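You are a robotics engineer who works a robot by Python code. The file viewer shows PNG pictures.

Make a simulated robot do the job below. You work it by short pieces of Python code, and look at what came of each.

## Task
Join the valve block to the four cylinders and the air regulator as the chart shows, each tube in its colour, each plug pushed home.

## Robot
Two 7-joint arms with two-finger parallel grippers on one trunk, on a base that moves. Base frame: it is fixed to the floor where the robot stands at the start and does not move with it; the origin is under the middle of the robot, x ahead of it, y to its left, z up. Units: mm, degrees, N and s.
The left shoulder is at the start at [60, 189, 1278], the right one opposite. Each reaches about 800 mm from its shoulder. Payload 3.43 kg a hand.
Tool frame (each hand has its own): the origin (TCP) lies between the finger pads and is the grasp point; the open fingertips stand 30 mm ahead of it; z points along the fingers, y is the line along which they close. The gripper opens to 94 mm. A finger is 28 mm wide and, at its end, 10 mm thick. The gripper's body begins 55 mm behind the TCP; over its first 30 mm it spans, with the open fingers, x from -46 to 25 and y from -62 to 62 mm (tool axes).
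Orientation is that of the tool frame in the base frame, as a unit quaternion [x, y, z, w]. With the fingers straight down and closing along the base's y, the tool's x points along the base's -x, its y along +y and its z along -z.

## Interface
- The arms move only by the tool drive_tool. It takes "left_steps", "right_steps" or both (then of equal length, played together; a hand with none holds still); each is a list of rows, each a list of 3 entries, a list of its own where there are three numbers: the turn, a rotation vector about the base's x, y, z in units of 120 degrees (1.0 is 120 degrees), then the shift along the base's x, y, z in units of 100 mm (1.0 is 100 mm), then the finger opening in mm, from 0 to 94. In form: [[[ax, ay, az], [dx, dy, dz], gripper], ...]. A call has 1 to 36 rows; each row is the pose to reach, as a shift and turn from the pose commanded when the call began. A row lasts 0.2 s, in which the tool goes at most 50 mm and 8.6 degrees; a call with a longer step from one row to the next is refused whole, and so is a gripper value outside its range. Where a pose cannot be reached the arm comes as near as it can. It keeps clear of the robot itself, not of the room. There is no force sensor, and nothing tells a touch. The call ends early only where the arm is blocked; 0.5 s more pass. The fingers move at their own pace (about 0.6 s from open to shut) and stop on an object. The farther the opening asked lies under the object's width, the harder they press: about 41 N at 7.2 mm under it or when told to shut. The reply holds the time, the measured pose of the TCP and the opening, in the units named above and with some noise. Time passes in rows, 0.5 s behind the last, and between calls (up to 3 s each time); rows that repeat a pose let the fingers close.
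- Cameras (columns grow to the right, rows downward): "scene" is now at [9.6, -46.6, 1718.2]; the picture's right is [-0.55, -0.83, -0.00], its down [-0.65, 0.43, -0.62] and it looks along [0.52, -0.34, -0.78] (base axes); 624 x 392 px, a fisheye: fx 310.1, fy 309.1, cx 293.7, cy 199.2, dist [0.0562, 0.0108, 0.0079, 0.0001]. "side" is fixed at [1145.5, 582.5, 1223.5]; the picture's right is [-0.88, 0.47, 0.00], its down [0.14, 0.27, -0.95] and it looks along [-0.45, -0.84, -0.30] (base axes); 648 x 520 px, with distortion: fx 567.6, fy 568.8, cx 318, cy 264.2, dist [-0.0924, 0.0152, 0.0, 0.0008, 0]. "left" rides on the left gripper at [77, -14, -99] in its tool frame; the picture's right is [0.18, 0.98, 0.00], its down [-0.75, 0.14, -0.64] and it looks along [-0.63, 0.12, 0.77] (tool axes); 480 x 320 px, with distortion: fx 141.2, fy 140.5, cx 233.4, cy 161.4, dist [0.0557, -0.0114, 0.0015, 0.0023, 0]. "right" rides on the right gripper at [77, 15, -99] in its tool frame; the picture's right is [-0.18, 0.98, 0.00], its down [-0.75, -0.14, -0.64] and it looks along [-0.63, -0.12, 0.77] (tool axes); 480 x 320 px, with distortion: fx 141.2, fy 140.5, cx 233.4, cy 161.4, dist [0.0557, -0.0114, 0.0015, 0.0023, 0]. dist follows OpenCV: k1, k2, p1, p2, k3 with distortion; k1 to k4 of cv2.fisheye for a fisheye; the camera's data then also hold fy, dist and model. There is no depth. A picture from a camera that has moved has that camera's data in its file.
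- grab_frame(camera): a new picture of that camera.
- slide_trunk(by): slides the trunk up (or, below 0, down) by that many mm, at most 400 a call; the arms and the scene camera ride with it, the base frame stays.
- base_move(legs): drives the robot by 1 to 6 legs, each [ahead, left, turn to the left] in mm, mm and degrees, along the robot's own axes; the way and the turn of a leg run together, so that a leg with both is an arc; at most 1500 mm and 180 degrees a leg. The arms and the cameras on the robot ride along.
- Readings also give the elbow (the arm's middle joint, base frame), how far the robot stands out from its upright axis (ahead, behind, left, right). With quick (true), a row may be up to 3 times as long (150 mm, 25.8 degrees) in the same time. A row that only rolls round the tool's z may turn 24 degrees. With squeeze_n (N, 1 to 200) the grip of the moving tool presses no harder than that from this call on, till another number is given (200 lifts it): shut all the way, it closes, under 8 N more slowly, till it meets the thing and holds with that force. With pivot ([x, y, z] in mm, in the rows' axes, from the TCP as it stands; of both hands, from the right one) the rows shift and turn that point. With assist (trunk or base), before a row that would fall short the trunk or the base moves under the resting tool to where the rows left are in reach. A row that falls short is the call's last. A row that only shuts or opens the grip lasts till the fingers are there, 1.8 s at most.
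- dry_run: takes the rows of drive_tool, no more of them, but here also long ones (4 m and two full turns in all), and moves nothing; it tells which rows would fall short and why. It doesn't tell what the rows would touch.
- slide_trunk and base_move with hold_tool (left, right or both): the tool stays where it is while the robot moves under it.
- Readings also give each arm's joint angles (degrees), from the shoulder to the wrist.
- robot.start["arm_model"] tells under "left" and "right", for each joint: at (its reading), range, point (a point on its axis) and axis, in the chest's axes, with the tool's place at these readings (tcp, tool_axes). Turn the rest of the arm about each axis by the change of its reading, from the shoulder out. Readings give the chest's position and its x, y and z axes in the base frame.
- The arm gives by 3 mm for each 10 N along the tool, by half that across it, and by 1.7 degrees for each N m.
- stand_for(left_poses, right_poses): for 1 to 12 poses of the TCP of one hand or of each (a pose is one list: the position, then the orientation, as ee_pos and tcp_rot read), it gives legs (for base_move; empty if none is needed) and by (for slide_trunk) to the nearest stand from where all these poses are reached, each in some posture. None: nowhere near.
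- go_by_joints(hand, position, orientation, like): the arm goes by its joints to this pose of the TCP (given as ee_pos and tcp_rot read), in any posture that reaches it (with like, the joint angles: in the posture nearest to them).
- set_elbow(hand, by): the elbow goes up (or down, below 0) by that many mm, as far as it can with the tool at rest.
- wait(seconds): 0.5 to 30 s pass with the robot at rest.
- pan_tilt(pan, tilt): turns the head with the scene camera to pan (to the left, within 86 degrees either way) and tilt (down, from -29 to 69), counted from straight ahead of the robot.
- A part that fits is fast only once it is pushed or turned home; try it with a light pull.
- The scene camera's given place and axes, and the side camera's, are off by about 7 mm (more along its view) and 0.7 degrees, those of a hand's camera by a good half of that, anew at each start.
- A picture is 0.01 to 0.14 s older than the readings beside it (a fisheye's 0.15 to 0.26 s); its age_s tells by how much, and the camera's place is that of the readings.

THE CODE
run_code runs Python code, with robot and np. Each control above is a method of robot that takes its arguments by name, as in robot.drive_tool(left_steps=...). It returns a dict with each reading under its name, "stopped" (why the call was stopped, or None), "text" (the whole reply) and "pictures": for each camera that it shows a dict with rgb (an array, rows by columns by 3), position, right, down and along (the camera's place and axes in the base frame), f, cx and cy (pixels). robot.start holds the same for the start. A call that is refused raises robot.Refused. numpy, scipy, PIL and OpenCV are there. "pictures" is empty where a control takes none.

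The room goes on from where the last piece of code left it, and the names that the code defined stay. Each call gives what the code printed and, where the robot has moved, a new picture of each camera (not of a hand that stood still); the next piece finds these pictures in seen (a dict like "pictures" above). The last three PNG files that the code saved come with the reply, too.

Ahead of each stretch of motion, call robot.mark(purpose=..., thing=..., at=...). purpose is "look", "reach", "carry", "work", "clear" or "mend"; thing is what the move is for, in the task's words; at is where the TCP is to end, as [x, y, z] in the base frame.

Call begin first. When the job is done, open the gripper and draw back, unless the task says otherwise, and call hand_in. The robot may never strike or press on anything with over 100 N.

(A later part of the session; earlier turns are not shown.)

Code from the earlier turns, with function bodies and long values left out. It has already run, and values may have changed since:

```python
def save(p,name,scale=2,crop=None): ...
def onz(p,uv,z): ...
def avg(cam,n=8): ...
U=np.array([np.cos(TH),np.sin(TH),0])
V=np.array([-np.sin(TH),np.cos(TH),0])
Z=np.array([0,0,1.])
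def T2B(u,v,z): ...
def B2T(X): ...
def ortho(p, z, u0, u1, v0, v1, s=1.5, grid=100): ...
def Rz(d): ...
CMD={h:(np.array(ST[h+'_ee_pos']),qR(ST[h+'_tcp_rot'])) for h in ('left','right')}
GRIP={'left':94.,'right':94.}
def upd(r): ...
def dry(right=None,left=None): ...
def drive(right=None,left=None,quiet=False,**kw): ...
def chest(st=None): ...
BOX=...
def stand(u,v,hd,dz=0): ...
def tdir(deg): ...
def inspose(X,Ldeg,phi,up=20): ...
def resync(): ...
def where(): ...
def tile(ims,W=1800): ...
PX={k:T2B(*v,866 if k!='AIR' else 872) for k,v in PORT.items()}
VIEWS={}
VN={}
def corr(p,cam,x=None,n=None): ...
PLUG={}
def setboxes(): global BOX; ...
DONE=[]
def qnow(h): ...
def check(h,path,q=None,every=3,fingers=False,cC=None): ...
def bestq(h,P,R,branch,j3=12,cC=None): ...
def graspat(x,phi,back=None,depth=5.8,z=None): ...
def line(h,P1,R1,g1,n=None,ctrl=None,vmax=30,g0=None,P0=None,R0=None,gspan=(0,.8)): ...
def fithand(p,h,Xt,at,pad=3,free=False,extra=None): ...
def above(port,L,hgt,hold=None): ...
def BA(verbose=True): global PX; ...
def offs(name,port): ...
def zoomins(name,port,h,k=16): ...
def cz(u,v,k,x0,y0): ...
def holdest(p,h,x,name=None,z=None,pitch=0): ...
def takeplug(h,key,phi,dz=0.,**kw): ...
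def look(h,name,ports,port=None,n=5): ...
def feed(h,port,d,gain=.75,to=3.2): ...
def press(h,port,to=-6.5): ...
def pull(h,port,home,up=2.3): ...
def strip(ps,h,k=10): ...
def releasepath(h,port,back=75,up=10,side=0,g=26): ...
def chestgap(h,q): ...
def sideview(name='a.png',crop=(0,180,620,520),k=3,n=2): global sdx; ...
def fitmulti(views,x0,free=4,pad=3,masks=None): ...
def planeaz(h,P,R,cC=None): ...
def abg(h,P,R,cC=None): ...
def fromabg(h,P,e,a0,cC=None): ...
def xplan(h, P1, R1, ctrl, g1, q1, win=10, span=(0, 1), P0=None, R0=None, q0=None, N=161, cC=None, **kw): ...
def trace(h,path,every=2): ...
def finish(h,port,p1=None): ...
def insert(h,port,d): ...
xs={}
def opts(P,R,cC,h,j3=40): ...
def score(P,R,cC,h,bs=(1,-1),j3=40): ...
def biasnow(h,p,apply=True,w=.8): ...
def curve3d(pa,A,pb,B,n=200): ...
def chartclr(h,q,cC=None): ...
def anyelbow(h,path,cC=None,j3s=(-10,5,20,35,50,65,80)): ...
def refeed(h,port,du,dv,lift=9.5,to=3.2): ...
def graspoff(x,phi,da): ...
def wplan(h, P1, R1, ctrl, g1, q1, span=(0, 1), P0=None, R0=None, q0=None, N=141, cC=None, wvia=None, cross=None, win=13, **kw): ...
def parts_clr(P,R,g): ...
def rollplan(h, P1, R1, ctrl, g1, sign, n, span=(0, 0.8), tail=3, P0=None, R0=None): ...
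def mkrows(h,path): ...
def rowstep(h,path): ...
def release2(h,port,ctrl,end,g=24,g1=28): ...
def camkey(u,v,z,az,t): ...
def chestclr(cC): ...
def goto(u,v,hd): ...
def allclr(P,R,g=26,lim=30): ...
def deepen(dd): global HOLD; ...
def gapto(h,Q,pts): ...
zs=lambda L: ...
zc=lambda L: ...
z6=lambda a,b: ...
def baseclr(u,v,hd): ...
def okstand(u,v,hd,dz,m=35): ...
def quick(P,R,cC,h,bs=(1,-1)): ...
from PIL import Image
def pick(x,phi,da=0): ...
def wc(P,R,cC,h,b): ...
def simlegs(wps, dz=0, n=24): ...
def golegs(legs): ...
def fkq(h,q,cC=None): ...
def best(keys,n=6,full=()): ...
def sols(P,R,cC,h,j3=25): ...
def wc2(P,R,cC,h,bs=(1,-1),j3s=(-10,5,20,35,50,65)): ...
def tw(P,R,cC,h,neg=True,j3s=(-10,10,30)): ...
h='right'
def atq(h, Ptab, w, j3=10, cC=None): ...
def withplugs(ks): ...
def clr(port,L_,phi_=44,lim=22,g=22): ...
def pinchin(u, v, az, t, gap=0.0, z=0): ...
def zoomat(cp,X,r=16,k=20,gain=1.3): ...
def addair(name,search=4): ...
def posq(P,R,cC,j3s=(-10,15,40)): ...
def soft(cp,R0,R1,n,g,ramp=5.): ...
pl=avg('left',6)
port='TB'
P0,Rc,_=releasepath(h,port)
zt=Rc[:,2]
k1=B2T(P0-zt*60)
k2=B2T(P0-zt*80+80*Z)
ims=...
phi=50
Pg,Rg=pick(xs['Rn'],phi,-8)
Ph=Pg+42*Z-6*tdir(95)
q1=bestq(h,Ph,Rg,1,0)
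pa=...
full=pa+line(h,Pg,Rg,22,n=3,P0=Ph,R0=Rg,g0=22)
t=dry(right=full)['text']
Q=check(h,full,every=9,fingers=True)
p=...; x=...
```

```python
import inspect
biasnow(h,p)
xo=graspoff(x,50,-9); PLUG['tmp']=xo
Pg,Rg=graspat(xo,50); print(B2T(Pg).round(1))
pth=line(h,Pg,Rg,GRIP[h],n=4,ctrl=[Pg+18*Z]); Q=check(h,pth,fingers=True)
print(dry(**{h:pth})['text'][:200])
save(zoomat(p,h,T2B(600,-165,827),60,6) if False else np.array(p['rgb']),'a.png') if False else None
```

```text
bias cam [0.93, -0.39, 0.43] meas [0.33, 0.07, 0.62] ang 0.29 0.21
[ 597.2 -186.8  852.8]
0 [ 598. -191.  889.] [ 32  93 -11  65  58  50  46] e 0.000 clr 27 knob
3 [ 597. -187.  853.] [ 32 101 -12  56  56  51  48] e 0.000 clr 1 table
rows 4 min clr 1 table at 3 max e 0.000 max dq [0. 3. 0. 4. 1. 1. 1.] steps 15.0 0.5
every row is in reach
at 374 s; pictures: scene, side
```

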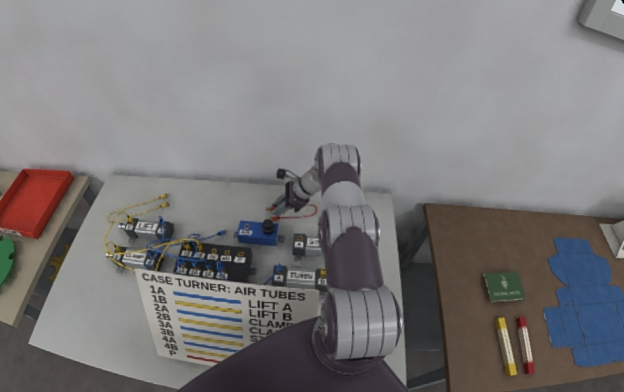

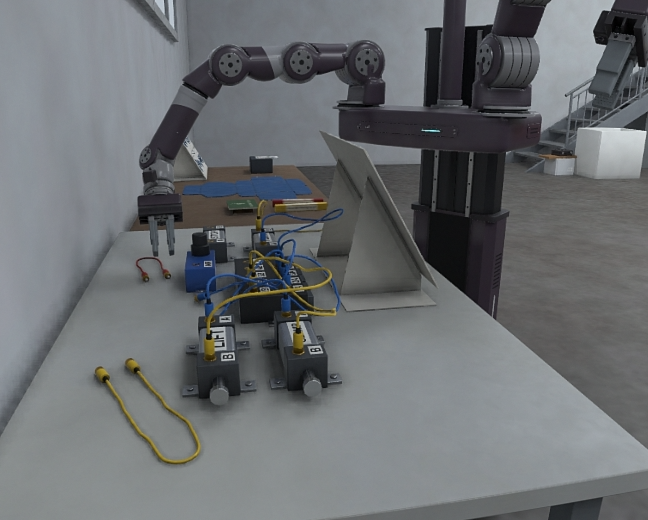

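```python
robot.mark(purpose='reach',thing='red plug for AIR',at=Pg.round(0).tolist())
p=takeplug(h,'tmp',50,dz=-.4); del PLUG['tmp']
print(GRIP, LAST.get('text','')[:600] if 'LAST' in globals() else '')
HOLD,pic=holdest(p,h,xo); print(HOLD); save(pic,'a.png',1); save(p,'b.png',2)
```

```text
right T [ 596.6 -186.   851.7] err(uvz) [-0.57, 0.78, -0.68] ang 0.39 w 12.7 q [31.7, 99.3, -11.0, 57.6, 56.8, 50.0, 46.5] chest z 1271.1
{'left': 28.0, 'right': 0} 
from table: face [8.19, 0.73, 39.4] phi 50.1 yaw -0.1 depth 6.8 foot s -22.8 front corner s -1.8
in hand face [8.13, -0.3, 39.35] phi 50.1 yaw 0.0 depth 6.8 foot s -22.7 front corner s -1.7 x [-0.08, -0.3] e 5.2
(array([ 8.1, -0.5, 39.3]), array([0.8, 0. , 0.6]))
at 376 s; pictures: scene, right, side, a.png, b.png
```

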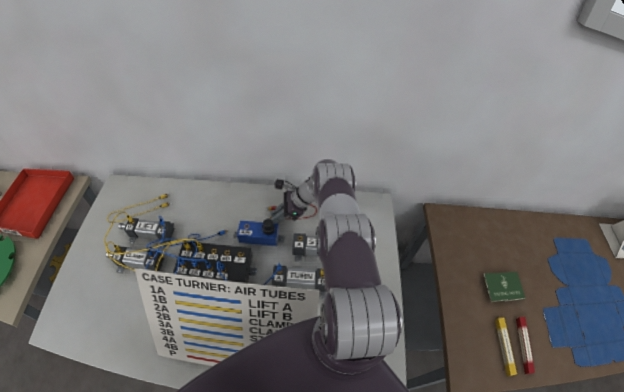

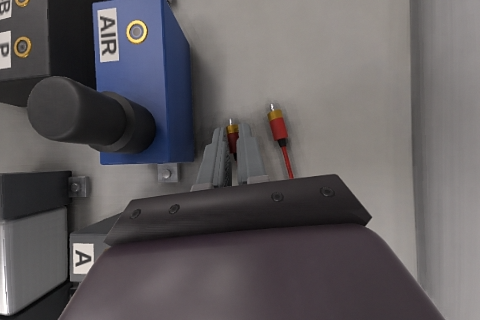

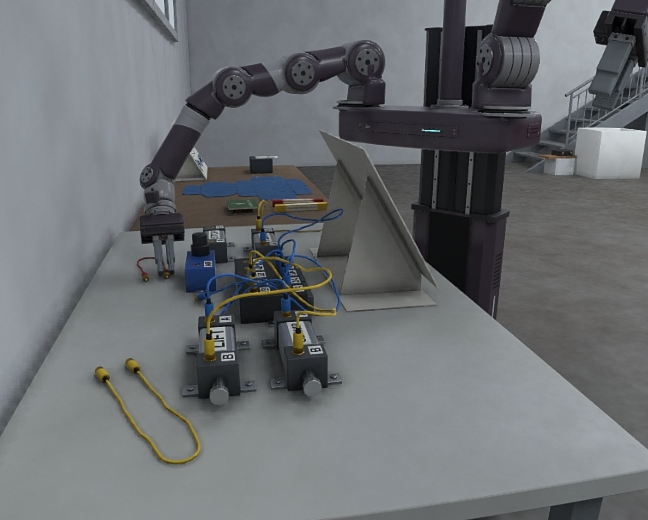

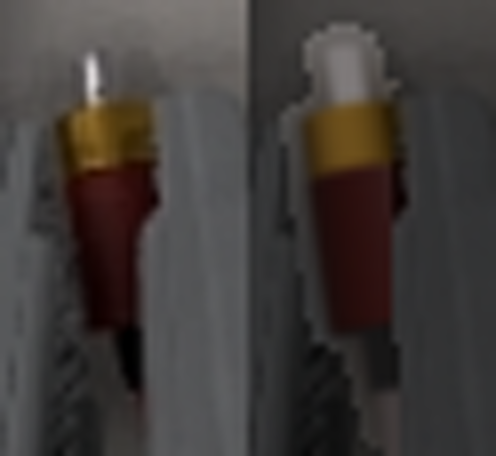

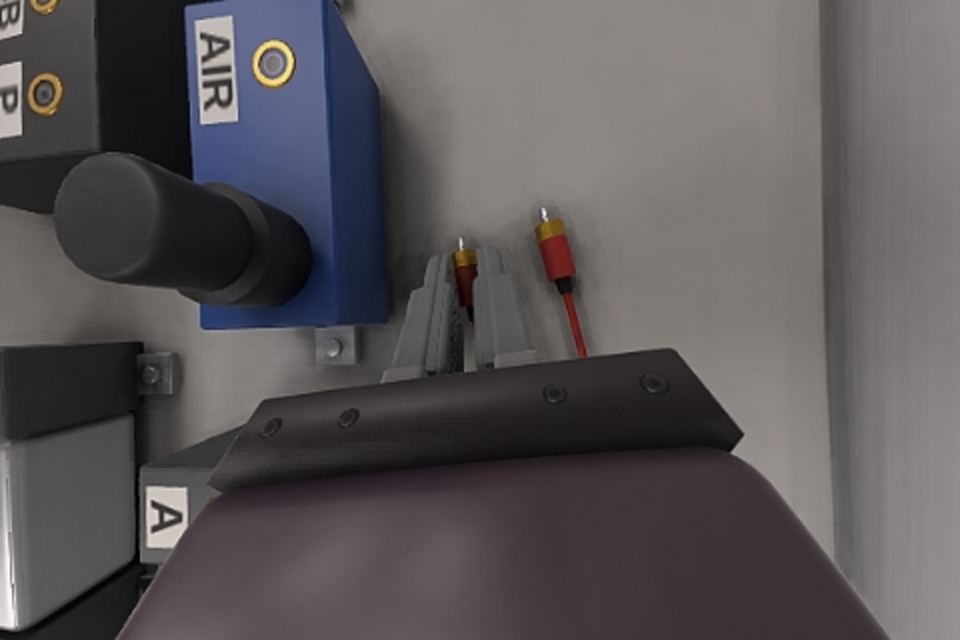

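```python
HOLD=(np.array([HOLD[0][0],0,HOLD[0][2]]),HOLD[1])
print(DONE, where())
```

```text
['CA', '2A', '1A', 'LA', 'CB', '1B', 'LB', '2B', '3A', 'TA', '4A', 'TB'] (np.float64(-50.1), np.float64(-268.9), 39.1, 1271.1)
at 376 s; pictures: none, as the robot has not moved
```

```python
for L in (45,60,75,90,100,110,130): print(L,'AIR',clr('AIR',L,50),'P',clr('P',L,50))
for st in [(-50,-100,45,60),(-50,-30,45,60),(-50,50,45,60),(-50,120,45,60)]:
    cC=stand(*st); print(st,okstand(*st),round(chestclr(cC)),baseclr(*st[:3]))
    for L in (60,80,96,110):
        print('  AIR',L,sols(*inspose(PX['AIR'],L,50,10),cC,h,10))
    for L in (45,60,75):
        print('  P',L,sols(*inspose(PX['P'],L,50,10),cC,h,10))
```

```text
45 AIR {} P {'air': 12, 'plug2B': 20}
60 AIR {} P {'air': 16, 'plug2B': 5}
75 AIR {} P {'plug2A': 21, 'plug2B': 13, 'plug3A': 11}
90 AIR {} P {'plug2A': 17, 'plug1B': -6, 'plug2B': 4, 'plug3A': -2, 'plug4A': 17}
100 AIR {} P {'plug2A': 14, 'plug1B': -7, 'plug2B': 4, 'plug3A': -2, 'plug4A': 9}
110 AIR {'valve': 20, 'plug2B': 19} P {'plug2A': 2, 'plug1A': -3, 'plug1B': 18, 'plug2B': 10, 'plug3A': 1, 'plug4A': 0}
130 AIR {'valve': -6, 'plug1B': 17, 'plug2B': -13} P {'plug2A': 7, 'plug2B': 14, 'plug3A': 2, 'plug4A': -1}
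(-50, -100, 45, 60) True 48 (np.float64(137.56558390209352), np.float64(32.322330470336325))
  AIR 60 --
  AIR 80 --
  AIR 96 [8, 101, 8, 36, 136, -72, -31] tw 105 c37valve g138
  AIR 110 [6, 94, 8, 57, 123, -59, -23] tw 99 c23valve g150
  P 45 --
  P 60 [11, 100, 8, 40, 160, -79, -14] tw 146 c15plug2B g145
  P 75 [6, 95, 8, 53, 151, -70, -15] tw 136 c14plug3A g148
(-50, -30, 45, 60) True 48 (np.float64(188.65137011518775), np.float64(32.322330470336325))
  AIR 60 --
  AIR 80 [19, 103, 8, 31, 140, -77, -31] tw 109 c47valve g137
  AIR 96 [16, 95, 8, 56, 126, -61, -23] tw 103 c37valve g158
  AIR 110 [14, 91, 8, 70, -71, 53, 166] tw 95 c23valve g166 | [14, 91, 8, 70, 109, -53, -14] tw 95 c23valve g166
  P 45 [24, 97, 8, 47, 161, -76, -11] tw 149 c22plug2B g144
  P 60 [19, 94, 8, 57, 153, -68, -12] tw 140 c15plug2B g155
  P 75 [14, 91, 8, 68, 142, -60, -10] tw 131 c14plug3A g165
(-50, 50, 45, 60) True 48 (np.float64(173.2265997690105), np.float64(32.322330470336325))
  AIR 60 --
  AIR 80 [28, 97, 8, 49, 131, -65, -26] tw 105 c47valve g141
  AIR 96 [26, 91, 8, 67, -67, 54, 164] tw 97 c37valve g154 | [26, 91, 8, 67, 113, -54, -16] tw 97 c37valve g154
  AIR 110 [25, 80, 28, 66, -85, 50, 172] tw 87 c23valve g154 | [25, 89, 8, 80, 93, -50, -4] tw 88 c23valve g160
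  P 45 [34, 94, 8, 57, 152, -68, -13] tw 139 c22plug2B g141
  P 60 [29, 91, 8, 67, 142, -60, -11] tw 131 c15plug2B g151
  P 75 [24, 89, 8, 78, 129, -53, -5] tw 123 c14plug3A g160
(-50, 120, 45, 60) True 48 (np.float64(123.42344827836257), np.float64(32.322330470336325))
  AIR 60 [40, 111, 4, 20, 141, -82, -36] tw 104 c52table g108
  AIR 80 [37, 95, 8, 56, 122, -59, -24] tw 98 c47valve g139
  AIR 96 [36, 90, 8, 73, -79, 51, 168] tw 89 c37valve g149 | [36, 90, 8, 73, 101, -51, -12] tw 89 c37valve g149
  AIR 110 [36, 73, 44, 57, -95, 49, 171] tw 76 c23valve g137 | [36, 88, 8, 84, 78, -50, 1] tw 79 c23valve g152
  P 45 [43, 93, 8, 60, 144, -65, -14] tw 130 c22plug2B g137
  P 60 [39, 90, 8, 71, 132, -56, -10] tw 122 c15plug2B g146
  P 75 [35, 74, 40, 58, -60, 53, 172] tw 111 c14plug3A g139 | [35, 89, 8, 83, 115, -50, -1] tw 114 c14plug3A g152
at 376 s; pictures: none, as the robot has not moved
```

```python
cS=stand(-50.1,-268.9,39.1,60); cN=stand(-50,10,45,60)
for L in (80,85,90): print(L,sols(*above('AIR',L,20),cN,h,10))
for w in [(90,-20,10),(100,-25,0),(110,-30,-5),(120,-35,-12),(100,-35,0),(125,-45,-18)]:
    P,R,q=atq(h,(580,-125,915),w,0,cN)
    a=R@HOLD[1]; X=B2T(P+R@HOLD[0])
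    print(w,q.round(0),'face',X.round(0),'plug dir',np.round([a@U,a@V,a[2]],2),'tool z',np.round([R[:,2]@U,R[:,2]@V,R[2,2]],2),allclr(P,R,13,45),'\n    SR:',sols(P,R,cS,h,0))
```

```text
80 [23, 91, 8, 53, 135, -68, -25] tw 109 c68plug2B g156
85 [22, 89, 8, 59, 131, -64, -24] tw 107 c65plug2B g161
90 [22, 88, 8, 64, 126, -60, -21] tw 104 c62plug2B g165
(90, -20, 10) [ 42.  80.   0.  87.  90. -20.  10.] face [ 590. -130.  877.] plug dir [ 0.3  0.5 -0.8] tool z [ 0.2 -0.3 -0.9] {'air': np.float64(26.1), 'knob': np.float64(8.8)} 
    SR: [2, 97, 0, 38, -31, 51, 157] tw 126 c36knob g148 | [2, 97, 0, 38, 149, -51, -23] tw 126 c36knob g148
(100, -25, 0) [ 40.  82.   0.  84. 100. -25.   0.] face [ 589. -133.  877.] plug dir [ 0.2  0.4 -0.9] tool z [ 0.2 -0.4 -0.9] {'air': np.float64(25.5), 'knob': np.float64(10.0)} 
    SR: --
(110, -30, -5) [ 38.  83.   0.  80. 110. -30.  -5.] face [ 588. -136.  877.] plug dir [ 0.3  0.4 -0.9] tool z [ 0.1 -0.5 -0.9] {'air': np.float64(24.9), 'knob': np.float64(10.0)} 
    SR: --
(120, -35, -12) [ 38.  85.   0.  75. 120. -35. -12.] face [ 585. -137.  877.] plug dir [ 0.3  0.3 -0.9] tool z [ 0.1 -0.5 -0.9] {'air': np.float64(23.9), 'knob': np.float64(10.0)} 
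    SR: --
(100, -35, 0) [ 36.  85.   0.  81. 100. -35.   0.] face [ 589. -139.  879.] plug dir [ 0.2  0.3 -0.9] tool z [ 0.2 -0.5 -0.8] {'air': np.float64(25.5), 'knob': np.float64(11.0)} 
    SR: --
(125, -45, -18) [ 35.  88.   0.  68. 125. -45. -18.] face [ 583. -142.  879.] plug dir [ 0.2  0.2 -0.9] tool z [ 0.  -0.6 -0.8] {'air': np.float64(22.3), 'knob': np.float64(10.2)} 
    SR: --
at 376 s; pictures: none, as the robot has not moved
```

```python
u0,v0,h0,_=where(); t0=B2T(CMD[h][0]); loc=Rz(-h0)[:2,:2]@(t0[:2]-[u0,v0]); print('local',loc)
tl=B2T(CMD['left'][0]); locl=Rz(-h0)[:2,:2]@(tl[:2]-[u0,v0]); print('left local',locl,tl, 'side cam',B2T(np.array([1145.5,582.5,1223.5])))
for st in [(46,214,0,62),(35,190,6,62),(20,150,12,62),(5,110,20,62)]:
    cC=stand(*st); print(st,okstand(*st),round(chestclr(cC)),np.round(baseclr(*st[:3])),'TCP ->',(Rz(st[2])[:2,:2]@loc+st[:2]).round(0),'left',(Rz(st[2])[:2,:2]@locl+st[:2]).round(0))
    for L in (80,90): print('  AIR',L,sols(*above('AIR',L,5),cC,h,10))
    for L in (45,55): print('  P',L,sols(*inspose(PX['P'],L,50,5),cC,h,10))
    print('  4B',sols(*inspose(PX['4B'],30,46,5),cC,h,10))
    for xx in [(660,-110,0),(720,-60,30),(700,-130,-10)]: print('  Rf',xx,sols(*pick(np.r_[xx,0,0],48),cC,h,10))
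```

```text
local [ 554.1 -344.5]
left local [383.8 464.3] [ -45.1  333.5 1229.9] side cam [ 484.7 1034.4 1223.5]
(46, 214, 0, 62) True 61 [72. 39.] TCP -> [ 600. -131.] left [430. 678.]
  AIR 80 [-8, 94, 8, 52, 124, -62, -28] tw 95 c61valve g130
  AIR 90 [-9, 90, 8, 64, -68, 55, 158] tw 90 c53plug2B g136 | [-9, 90, 8, 64, 112, -55, -22] tw 90 c53plug2B g136
  P 45 [-2, 97, 8, 49, 146, -70, -18] tw 128 c21plug2B g133
  P 55 [-5, 94, 8, 59, 139, -63, -16] tw 122 c12plug2B g134
  4B [-2, 98, 8, 43, 159, -74, -14] tw 144 c26plug2B g132
  Rf (660, -110, 0) [20, 95, 8, 62, 152, 28, 11] tw 162 c-10knob g152 | [20, 95, 8, 62, -28, -28, -169] tw -197 c-10knob g152
  Rf (720, -60, 30) --
  Rf (700, -130, -10) [17, 98, 12, 43, 164, 16, 11] tw 174 c6knob g145 | [17, 100, 8, 46, -16, -16, -170] tw -185 c6knob g146
(35, 190, 6, 62) True 61 [87. 38.] TCP -> [622. -95.] left [368. 692.]
  AIR 80 [-4, 93, 8, 54, 125, -62, -26] tw 98 c61valve g138
  AIR 90 [-5, 91, 4, 69, -67, 55, 161] tw 93 c53plug2B g144 | [-5, 90, 8, 66, 114, -55, -20] tw 93 c53plug2B g143
  P 45 [2, 96, 8, 53, 147, -68, -16] tw 131 c21plug2B g140
  P 55 [-1, 94, 8, 61, 140, -62, -14] tw 126 c12plug2B g141
  4B [2, 96, 8, 47, 161, -72, -13] tw 148 c26plug2B g140
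  Rf (660, -110, 0) [24, 94, 8, 66, 157, 31, 7] tw 163 c-10knob g150 | [24, 89, 20, 57, -25, -29, -171] tw -196 c-10knob g147
  Rf (720, -60, 30) [25, 115, 0, 21, 69, 33, 75] tw 143 c31knob g117 | [25, 115, 0, 21, -111, -33, -105] tw -216 c31knob g117
  Rf (700, -130, -10) [21, 90, 40, 17, 161, 10, 15] tw 176 c6knob g121 | [21, 91, 28, 34, -12, -15, -172] tw -183 c6knob g135
(20, 150, 12, 62) True 64 [110.  40.] TCP -> [634. -72.] left [299. 684.]
  AIR 80 [-2, 93, 8, 53, 129, -64, -26] tw 102 c61valve g140
  AIR 90 [-4, 90, 8, 65, 118, -57, -20] tw 97 c53plug2B g146
  P 45 [4, 96, 8, 53, 151, -69, -14] tw 136 c21plug2B g143
  P 55 [1, 94, 8, 61, 144, -63, -13] tw 130 c12plug2B g143
  4B [4, 96, 8, 47, 164, -73, -11] tw 152 c26plug2B g143
  Rf (660, -110, 0) [25, 94, 8, 69, 164, 33, 4] tw 167 c-10knob g150 | [25, 81, 40, 43, -20, -26, -172] tw -191 c-10knob g134
  Rf (720, -60, 30) [27, 106, 8, 29, 82, 29, 63] tw 144 c31knob g123 | [27, 106, 8, 29, -98, -29, -117] tw -215 c31knob g123
  Rf (700, -130, -10) --
(5, 110, 20, 62) True 64 [116.  37.] TCP -> [644. -24.] left [207. 678.]
  AIR 80 [3, 93, 8, 53, 131, -65, -25] tw 106 c61valve g148
  AIR 90 [1, 90, 8, 65, 121, -58, -20] tw 101 c53plug2B g152
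  P 45 [8, 96, 8, 54, 153, -69, -13] tw 140 c21plug2B g150
  P 55 [5, 94, 8, 62, 147, -63, -12] tw 134 c12plug2B g150
  4B --
  Rf (660, -110, 0) [30, 76, 56, 29, 163, 23, 8] tw 171 c-10knob g116 | [30, 76, 56, 29, -17, -23, -172] tw -188 c-10knob g116
  Rf (720, -60, 30) [32, 102, 8, 39, 96, 27, 49] tw 145 c31knob g126 | [32, 102, 8, 39, -84, -27, -131] tw -214 c31knob g126
  Rf (700, -130, -10) [28, 86, 56, 4, 13, -7, 169] tw 181 c6knob g98
at 376 s; pictures: none, as the robot has not moved
```

```python
def ride(st,h):
    c,C=chest(); cN=stand(*st); P,R=CMD[h]; M=cN[1]@C.T; return cN[0]+M@(P-c),M@R
ST1=(35,190,6,62)
legs,rec=simlegs([ST1[:3]],62)
for r_ in rec[::3]:
    P,R=ride((*r_[:3],62),h); print(r_.round(0),B2T(P).round(0),allclr(P,R,13,50))
cN=stand(*ST1); P0,R0=ride(ST1,h); q0=qnow(h)
P2,R2=above('AIR',85,20); q2=bestq(h,P2,R2,-1,5,cN); print(q2.round(0),B2T(P2))
path=wplan(h,P2,R2,[(610,-85,935),(555,-70,945)],0,q2,span=(0,.9),P0=P0,R0=R0,q0=q0,cC=cN,cross=95,win=18,wmax=7.6)
Q=check(h,path,q0,2,True,cN)
for P,R,g in path[::2]:
    a=R@HOLD[1]; print(B2T(P+R@HOLD[0]).round(0),np.round([a@U,a@V,a[2]],2),'y',np.round([R[:,1]@U,R[:,1]@V,R[2,1]],2))
```

```text
legs [[258.2, 396.7, -33.1]] min leg/col/chest [28. 38. 61.]
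[ -50. -269.   39.   28.   47.   79.] [ 594. -184.  923.] {'air': np.float64(35.6), 'knob': np.float64(27.4)}
[ -54. -207.   35.   87.   61.   79.] [ 595. -171.  923.] {'air': np.float64(36.3), 'knob': np.float64(27.0)}
[ -54. -146.   30.  146.   71.   85.] [ 596. -158.  923.] {'air': np.float64(38.0), 'knob': np.float64(27.9)}
[-49. -84.  26. 205.  77.  94.] [ 598. -146.  923.] {'air': np.float64(40.6), 'knob': np.float64(28.7)}
[-39. -23.  22. 232.  77.  97.] [ 602. -133.  923.] {'air': np.float64(44.1), 'knob': np.float64(26.9)}
[-25.  37.  18. 188.  73.  94.] [ 606. -121.  923.] {'air': np.float64(48.6), 'knob': np.float64(26.9)}
[ -6.  96.  13. 153.  64.  84.] [ 611. -109.  923.] {'knob': np.float64(26.9)}
[ 17. 153.   9. 115.  50.  70.] [617. -98. 923.] {'knob': np.float64(29.1)}
[ -5.  90.   4.  67. 119. -58. -22.] [528.4 -64.4 921.7]
0 [620. -90. 924.] [ 32  99 -11  58  59  50  47] e 0.000 clr 33 knob
2 [613. -87. 928.] [32 92 -7 71 75 42 40] e 0.000 clr 30 knob
4 [602. -84. 932.] [27 83 -3 83 91 27 30] e 0.000 clr 46 knob
6 [594. -81. 934.] [23 79 -2 86 92 15 23] e 0.000 clr 50 air
8 [587. -79. 935.] [18 78 -3 89 87  4 22] e 0.000 clr 45 air
10 [581. -78. 936.] [ 14  83 -12  94  97  -6   7] e 0.000 clr 43 air
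12 [575. -76. 936.] [  9  83 -12  94  95 -17   2] e 0.000 clr 41 air
14 [566. -74. 935.] [  4  85 -12  93  97 -28  -4] e 0.000 clr 34 air
16 [554. -70. 934.] [ -1  90 -12  87 105 -43 -12] e 0.000 clr 31 air
18 [538. -67. 928.] [ -4  97 -14  77 118 -57 -21] e 0.000 clr 28 air
19 [528. -64. 922.] [ -5  98 -13  76 119 -57 -21] e 0.000 clr 21 air
rows 20 min clr 21 air at 19 max e 0.000 max dq [ 3.  5. 10.  7. 20.  8. 23.] steps 122.6 35.0
[635. -62. 900.] [0.5 0.9 0. ] y [ 0.9 -0.5 -0. ]
[634. -63. 904.] [0.7 0.8 0. ] y [ 0.8 -0.7 -0. ]
[623. -66. 903.] [ 0.7  0.7 -0.1] y [ 0.7 -0.8  0.1]
[612. -69. 901.] [ 0.7  0.7 -0.3] y [ 0.7 -0.7  0.2]
[602. -72. 899.] [ 0.6  0.7 -0.5] y [ 0.8 -0.5  0.2]
[593. -76. 897.] [ 0.4  0.6 -0.7] y [ 0.9 -0.3  0.3]
[585. -80. 897.] [ 0.3  0.5 -0.8] y [ 0.9 -0.2  0.3]
[574. -85. 898.] [ 0.2  0.4 -0.9] y [ 1.  -0.   0.2]
[559. -90. 899.] [ 0.1  0.2 -1. ] y [1.  0.  0.1]
[537. -91. 896.] [ 0.  0. -1.] y [ 1.  -0.1  0. ]
at 376 s; pictures: none, as the robot has not moved
```

```python
robot.mark(purpose='carry',thing='red plug to AIR',at=P2.round(0).tolist())
r=robot.slide_trunk(by=70); upd(r); resync(); print(where(),B2T(CMD[h][0]),r['stopped'])
legs,rec=simlegs([ST1[:3]],62)
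if r['stopped'] is None and CMD[h][0][2]>912:
    r=golegs(legs); print(r['text'][:300])
print(qnow(h))
```

```text
(np.float64(-50.1), np.float64(-268.9), 39.1, 1341.3) [ 596.8 -186.5  922.5] None
legs [[258.2, 396.7, -33.1]] min leg/col/chest [28. 38. 61.]
(np.float64(42.3), np.float64(187.2), 5.4, 1342.0) None [ 627. -100.  921.   63.   40.   -0.] [ 379.  692. 1299.   99.  -11.  -29.]
time_s: 380.3
left_ee_pos: [944.1, 285.6, 1299.2]
left_tcp_rot: [0.744, 0.613, 0.09, 0.249]
left_gripper_width: 28.5
left_joint angles: [55.2, 19.2, 6.3, 103.7, -139.5, -49.3, 8.8]
left_elbow: [684.6, 176.8, 1619.6]
right_ee_pos: [950.3, -544.0, 921.3]
right_tcp_rot: [0.866, 0.364, 0.315, -0.131]
ri
[31.7 97.  -5.5 54.  56.6 50.4 47. ]
at 381 s; pictures: scene, right, left, side
```

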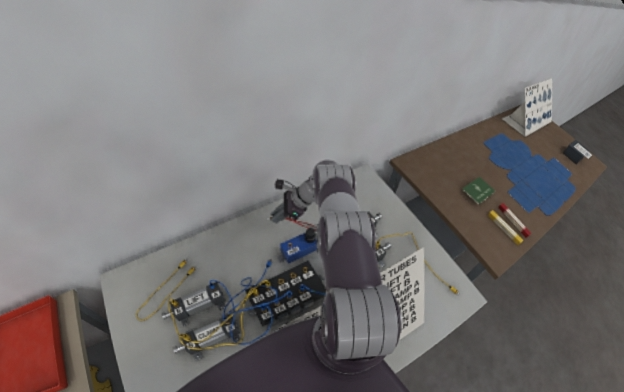

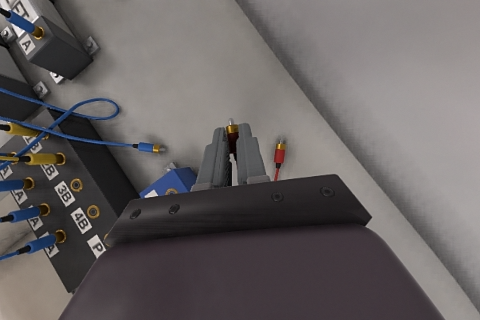

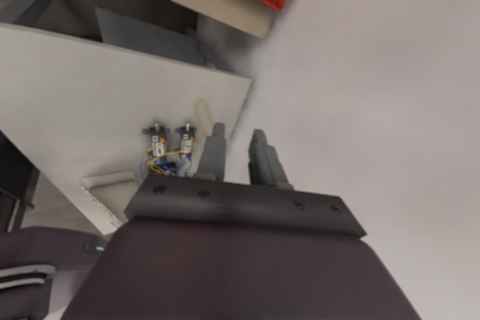

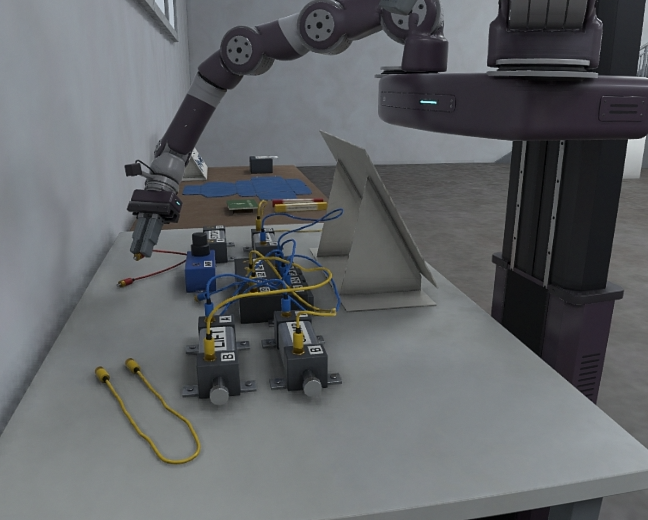

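```python
s=avg('side',4); sc=avg('scene',4); p=avg(h,4)
save(s,'a.png',7,(100,200,240,310)); save(sc,'b.png',7,(250,170,370,280))
```

```text
at 387 s; pictures: a.png, b.png
```

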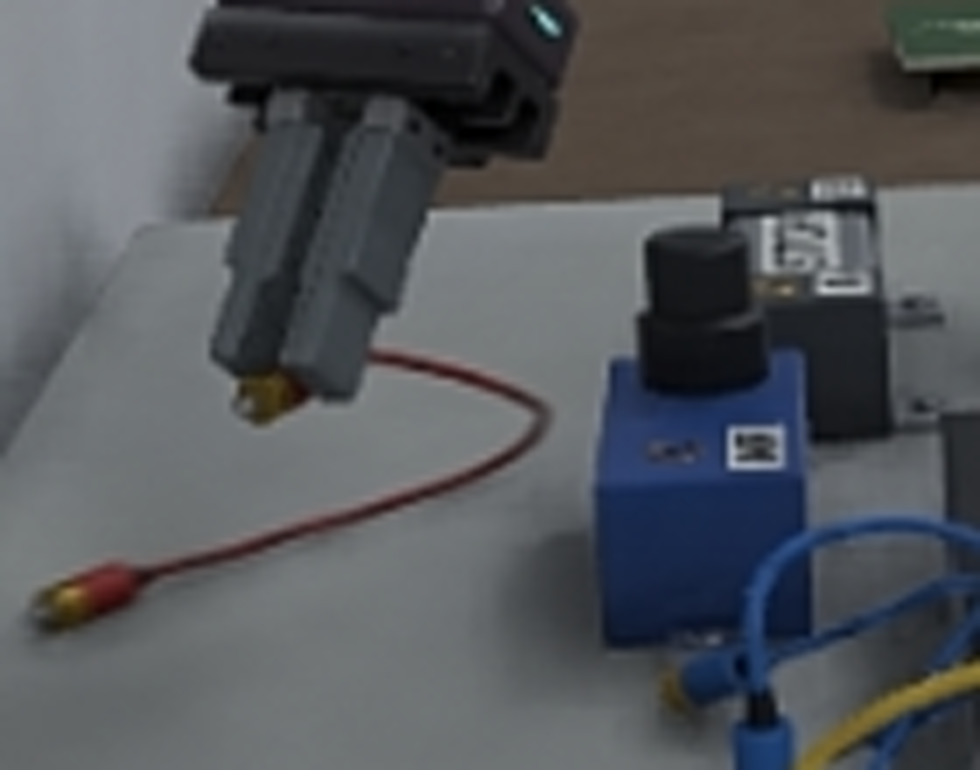

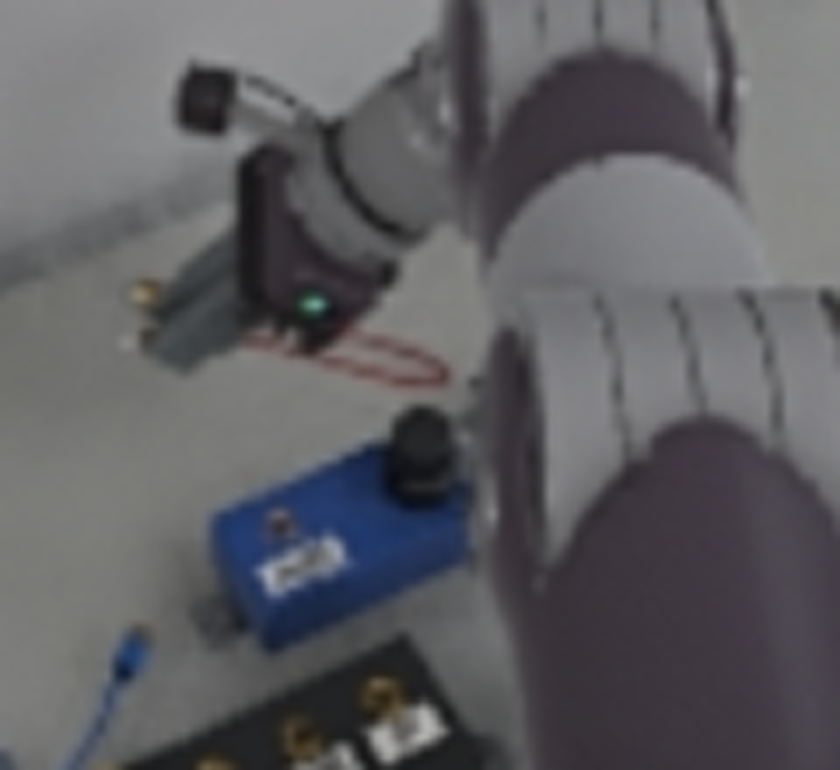

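```python
P2,R2=above('AIR',85,20); q2=bestq(h,P2,R2,-1,5); print(q2.round(0),B2T(P2))
path=wplan(h,P2,R2,[(620,-88,935),(560,-70,948)],0,q2,span=(0,.85),cross=95,win=18,wmax=7.6)
Q=check(h,path,None,2,True); print(dry(**{h:path})['text'][:200], min(chestgap(h,q) for q in Q))
for P,R,g in path[::2]:
    a=R@HOLD[1]; print(B2T(P+R@HOLD[0]).round(0),np.round([a@U,a@V,a[2]],2))
```

```text
[ -6.  89.   4.  69. 119. -57. -20.] [528.4 -64.4 921.7]
0 [627. -99. 922.] [32 97 -5 55 59 50 47] e 0.000 clr 32 knob
2 [621. -94. 927.] [31 89  0 66 75 41 40] e 0.000 clr 30 knob
4 [610. -89. 932.] [27 79  6 77 91 26 31] e 0.000 clr 45 knob
6 [603. -86. 934.] [22 75  7 80 91 15 25] e 0.000 clr 58 air
8 [596. -83. 935.] [17 75  4 84 85  4 25] e 0.000 clr 52 air
10 [590. -81. 936.] [ 13  83 -12  94  94  -7  10] e 0.000 clr 49 air
12 [583. -79. 937.] [  8  83 -12  94  95 -18   4] e 0.000 clr 48 air
14 [575. -76. 937.] [  3  85 -12  92  97 -29  -3] e 0.000 clr 40 air
16 [562. -72. 936.] [ -2  90 -12  87 106 -44 -12] e 0.000 clr 34 air
18 [540. -67. 929.] [ -6  97 -13  78 118 -57 -20] e 0.000 clr 28 air
19 [528. -64. 922.] [ -6  97 -13  78 118 -57 -20] e 0.000 clr 21 air
rows 20 min clr 21 air at 19 max e 0.000 max dq [ 3.  8. 17. 10.  9.  8. 10.] steps 13.8 7.0
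every row is in reach 144.86764863754146
[642. -71. 898.] [0.5 0.9 0. ]
[642. -70. 903.] [0.7 0.7 0. ]
[632. -72. 903.] [ 0.8  0.6 -0.1]
[621. -73. 901.] [ 0.7  0.7 -0.3]
[612. -76. 899.] [ 0.6  0.7 -0.5]
[603. -80. 898.] [ 0.5  0.6 -0.7]
[594. -83. 898.] [ 0.3  0.5 -0.8]
[583. -88. 899.] [ 0.2  0.4 -0.9]
[566. -92. 901.] [ 0.1  0.2 -1. ]
[538. -91. 897.] [ 0.  0. -1.]
at 387 s; pictures: scene, side
```

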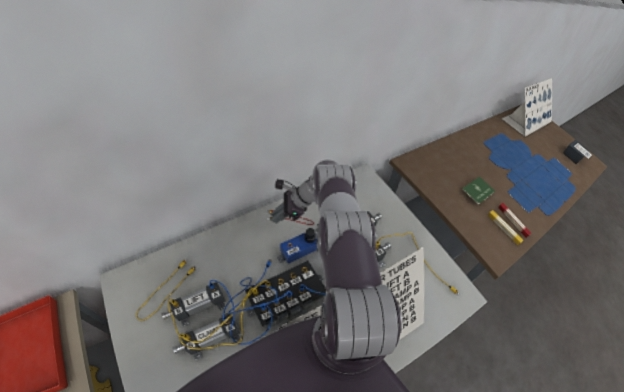

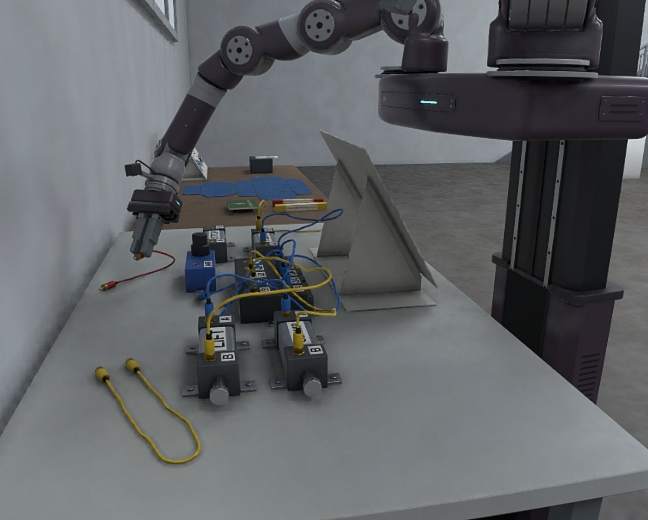

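```python
robot.mark(purpose='carry',thing='red plug to AIR',at=P2.round(0).tolist())
r=drive(**{h:path})
p,sdx,pics=look(h,'R22',['3B','4B','P'])
pic=addair('R22',5)
save(p,'a.png',3); save(sdx,'b.png',6,(60,160,260,320))
```

```text
right T [526.5 -64.5 924.1] err(uvz) [-1.94, -0.15, 2.43] ang 0.18 w 12.6 q [-6.4, 94.7, -8.8, 77.5, 118.3, -56.4, -19.3] chest z 1340.8
R22 3B outside
R22 4B [423.7 -43. ] amp 63 rel 0.14; R22 P [423.2 -86.7] amp 57 rel 0.16; 
R22 [230.34, 105.77] [525.9 -87.2 870.2] amp 50 rel 0.34
at 392 s; pictures: scene, right, side, a.png, b.png
```

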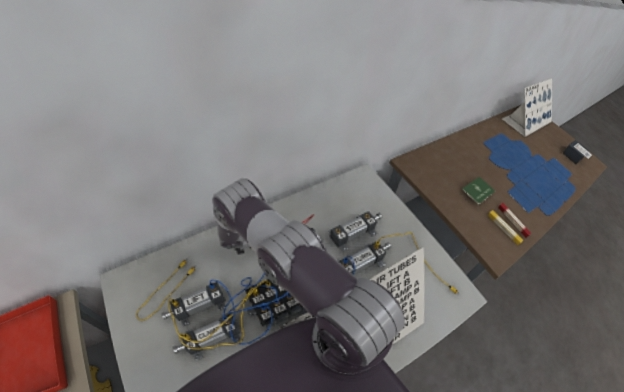

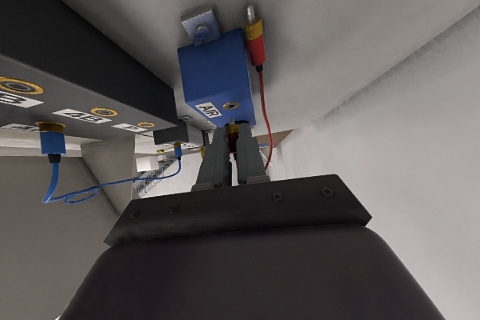

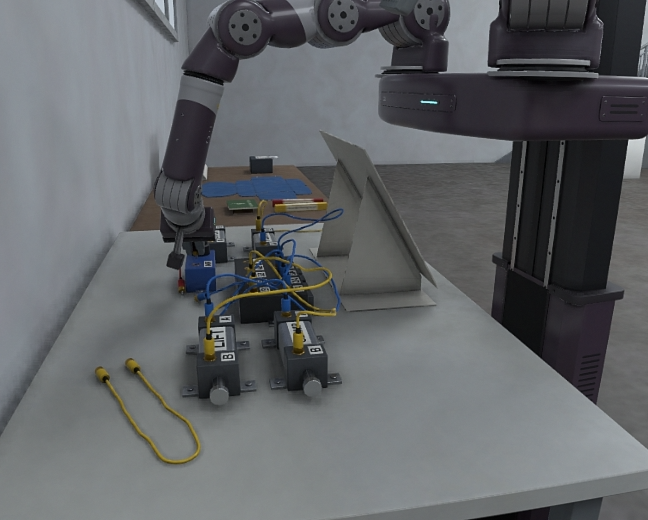

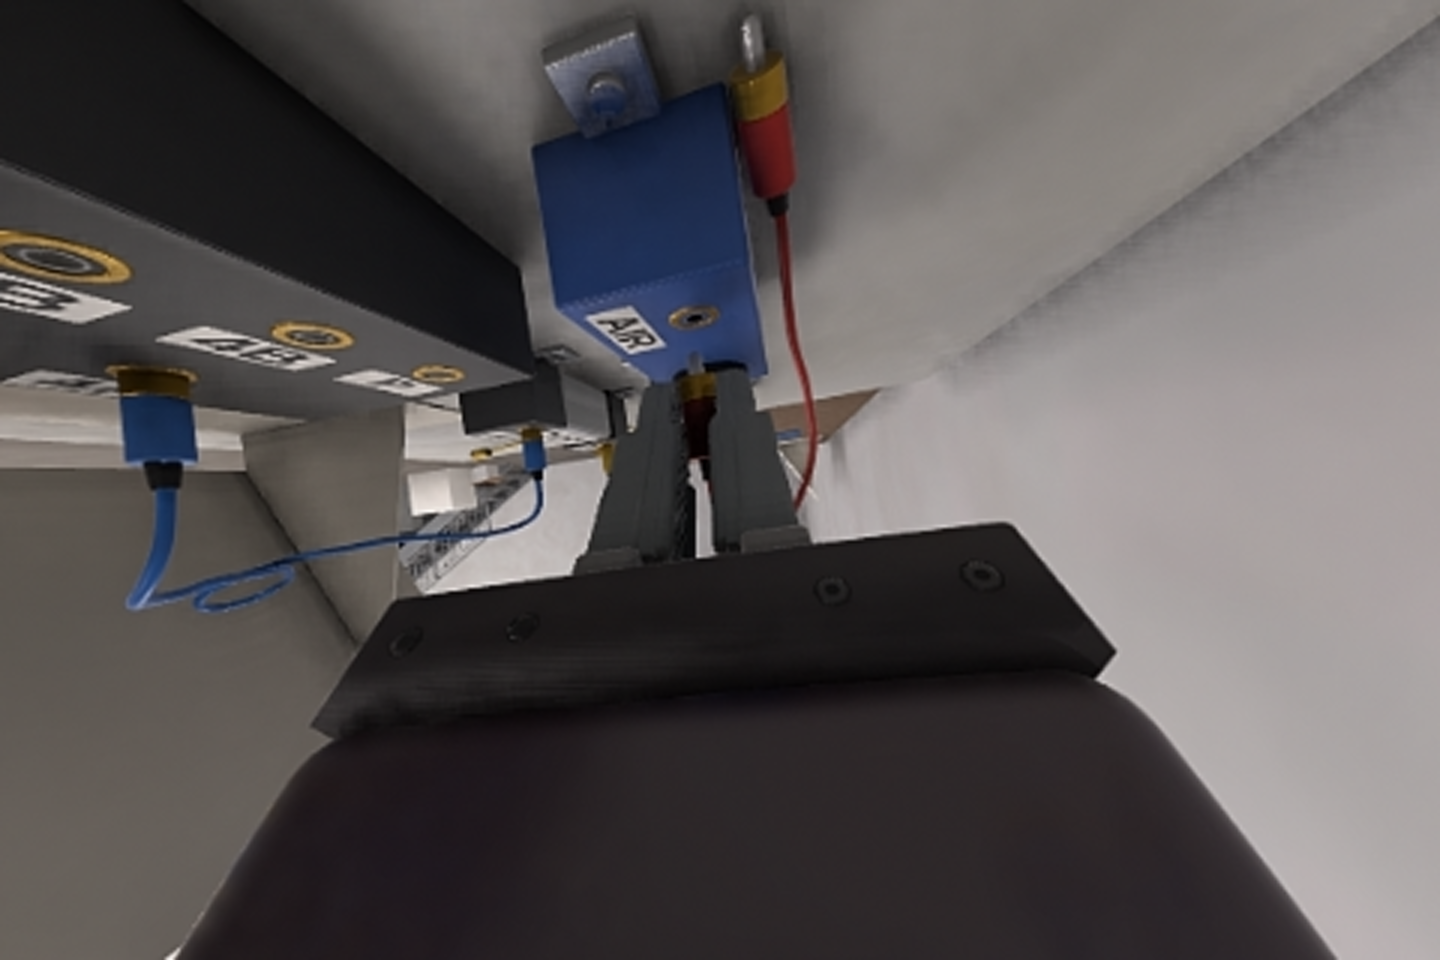

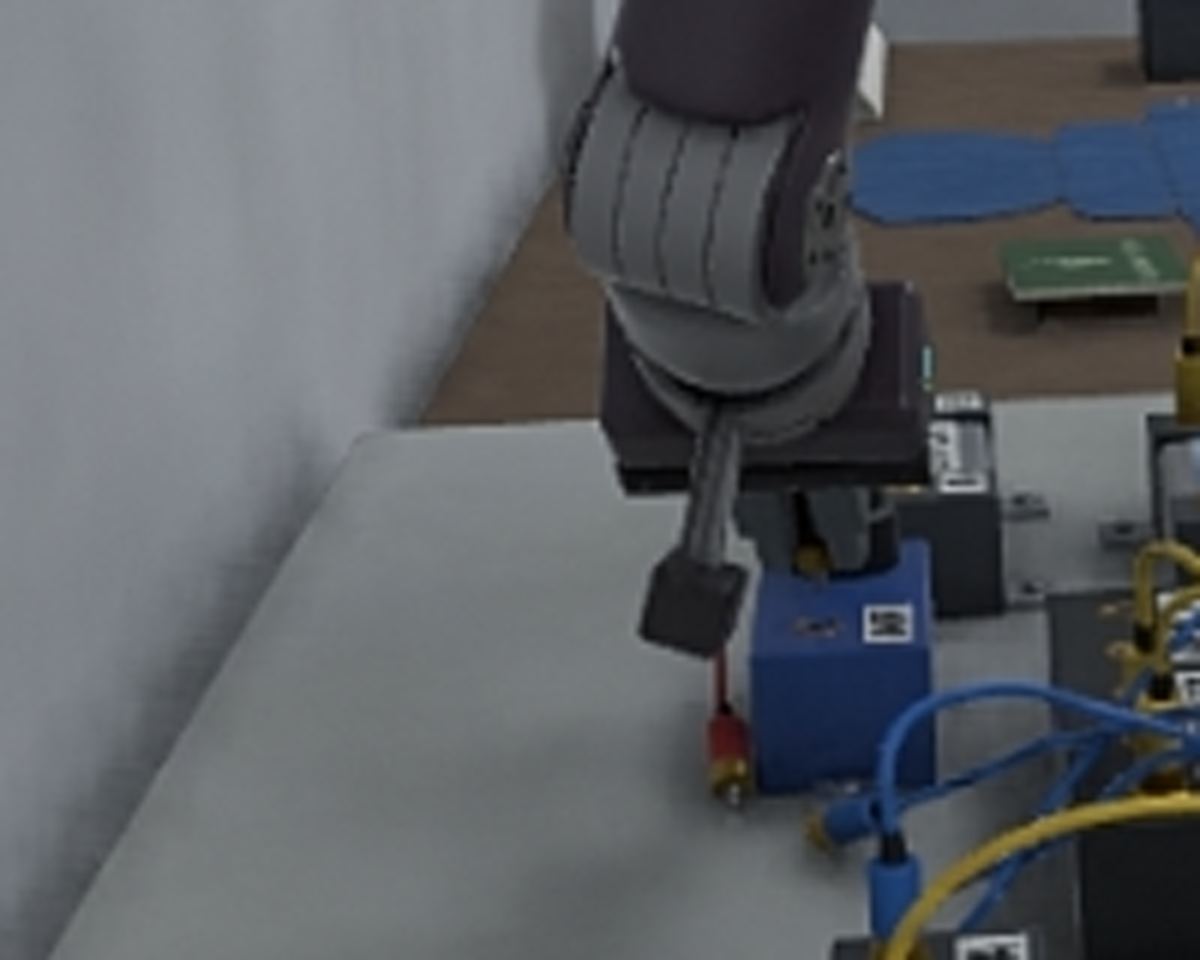

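```python
BA(False); print(B2T(PX['AIR']).round(2)); d=offs('R22','AIR')
Xf,_,pic=fithand(p,h,HOLD[0],HOLD[1])
save(zoomins('R22','AIR',h),'a.png',1); save(pic,'b.png',1)
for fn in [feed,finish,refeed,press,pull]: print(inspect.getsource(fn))
```

```text
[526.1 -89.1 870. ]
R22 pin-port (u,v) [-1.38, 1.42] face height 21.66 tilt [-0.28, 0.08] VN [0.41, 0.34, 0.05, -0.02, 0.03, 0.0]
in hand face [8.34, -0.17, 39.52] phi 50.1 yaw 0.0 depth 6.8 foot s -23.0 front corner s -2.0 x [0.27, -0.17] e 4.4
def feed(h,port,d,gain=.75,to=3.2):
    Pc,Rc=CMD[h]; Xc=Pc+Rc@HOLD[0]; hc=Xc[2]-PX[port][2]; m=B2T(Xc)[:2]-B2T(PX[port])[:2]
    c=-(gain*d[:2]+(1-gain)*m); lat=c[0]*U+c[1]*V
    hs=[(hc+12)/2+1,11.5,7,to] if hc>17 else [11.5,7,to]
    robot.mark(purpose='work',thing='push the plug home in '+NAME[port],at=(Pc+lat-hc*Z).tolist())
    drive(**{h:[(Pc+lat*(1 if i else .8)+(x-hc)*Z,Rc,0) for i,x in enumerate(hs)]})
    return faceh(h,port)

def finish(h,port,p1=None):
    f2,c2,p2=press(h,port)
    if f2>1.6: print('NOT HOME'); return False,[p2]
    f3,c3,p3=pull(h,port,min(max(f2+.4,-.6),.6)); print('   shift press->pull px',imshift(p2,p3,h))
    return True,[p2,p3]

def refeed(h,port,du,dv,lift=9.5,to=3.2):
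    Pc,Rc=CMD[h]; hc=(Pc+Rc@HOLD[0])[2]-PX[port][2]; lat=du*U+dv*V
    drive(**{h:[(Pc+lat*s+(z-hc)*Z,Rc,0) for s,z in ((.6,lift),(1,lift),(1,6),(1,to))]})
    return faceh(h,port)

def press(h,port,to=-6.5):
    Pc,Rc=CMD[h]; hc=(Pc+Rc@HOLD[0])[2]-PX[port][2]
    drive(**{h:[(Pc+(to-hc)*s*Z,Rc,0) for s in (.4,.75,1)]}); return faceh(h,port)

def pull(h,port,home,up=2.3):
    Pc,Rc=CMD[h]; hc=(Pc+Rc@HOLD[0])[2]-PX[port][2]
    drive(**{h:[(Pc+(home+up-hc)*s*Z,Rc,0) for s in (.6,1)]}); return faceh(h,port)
at 392 s; pictures: a.png, b.png
```

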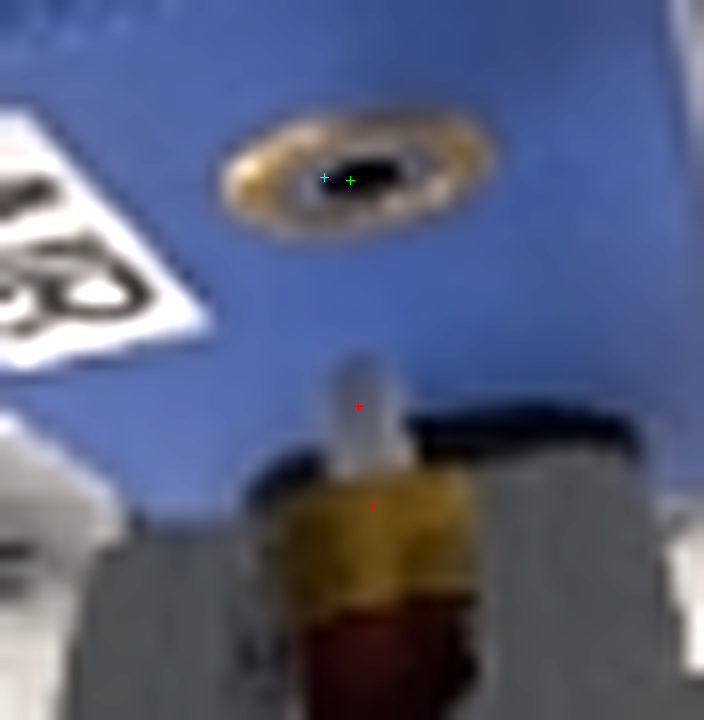

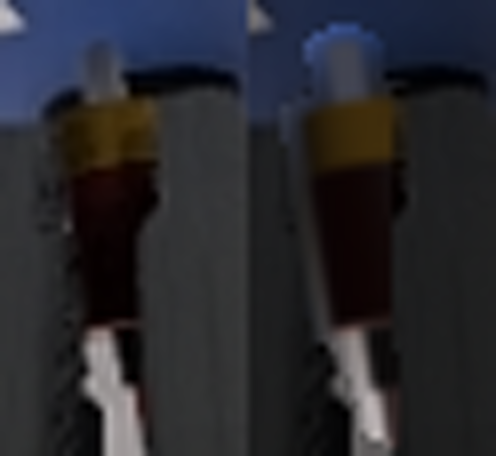

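```python
biasnow(h,p,w=.9)
Xc=CMD[h][0]+CMD[h][1]@HOLD[0]; print((B2T(Xc)-B2T(PX['AIR'])).round(2))
d=np.array([-1.65,1.0,21.7])
ok,ps=insert(h,'AIR',d); print(ok); 
strip(ps,h)
```

```text
bias cam [-1.65, 1.64, 1.06] meas [-1.94, -0.15, 2.43] ang 0.33 0.18
[-1.5  0.7 21.6]
right T [530.  -63.2 906.8] err(uvz) [1.62, 1.25, 2.11] ang 0.25 w 12.6 q [-6.3, 98.5, -9.0, 72.8, 118.8, -57.2, -20.5] chest z 1341.6
   face h 5.59 (cmd 3.20) lag 2.39 lateral [1.06, 0.79]
right T [529.2 -63.9 901. ] err(uvz) [0.78, 0.58, 6.01] ang 0.90 w 12.6 q [-6.4, 100.4, -9.3, 70.2, 119.3, -58.2, -21.2] chest z 1342.5
   face h -0.06 (cmd -6.50) lag 6.44 lateral [0.99, 0.21]
right T [528.7 -64.1 902. ] err(uvz) [0.24, 0.3, -2.13] ang 0.58 w 12.6 q [-6.3, 99.0, -8.9, 72.0, 119.2, -57.0, -20.9] chest z 1341.0
   face h -0.42 (cmd 2.64) lag -3.06 lateral [0.65, 0.04]
   shift press->pull px [0.07999999821186066, 0.10999999940395355]
True
at 394 s; pictures: scene, right, side
```

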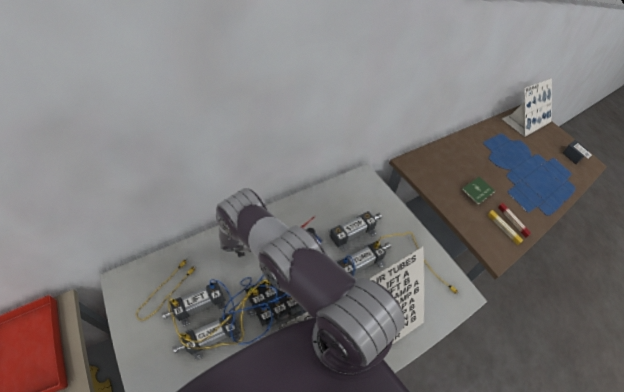

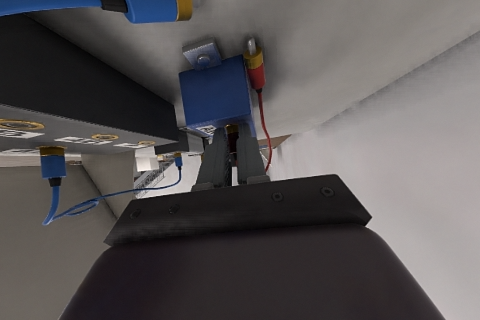

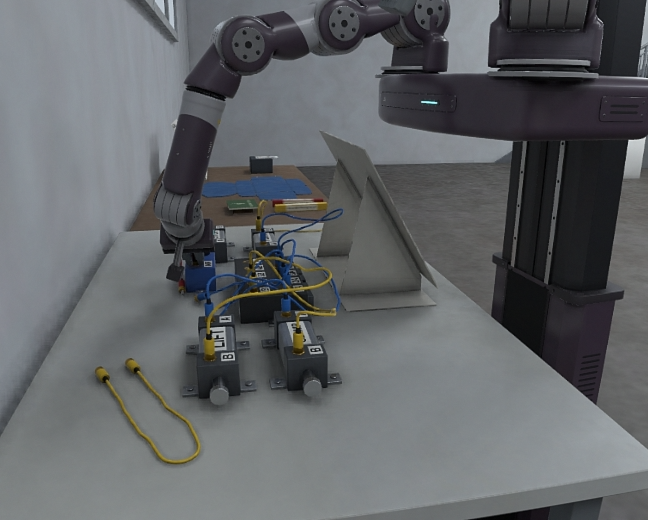

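```python
save(strip(ps,h),'a.png',1)
p=avg(h,4); s=avg('side',4); sc=avg('scene',3)
save(p,'b.png',6,(190,20,310,200)); save(s,'c.png',10,(155,235,235,310))
```

```text
at 394 s; pictures: a.png, b.png, c.png
```

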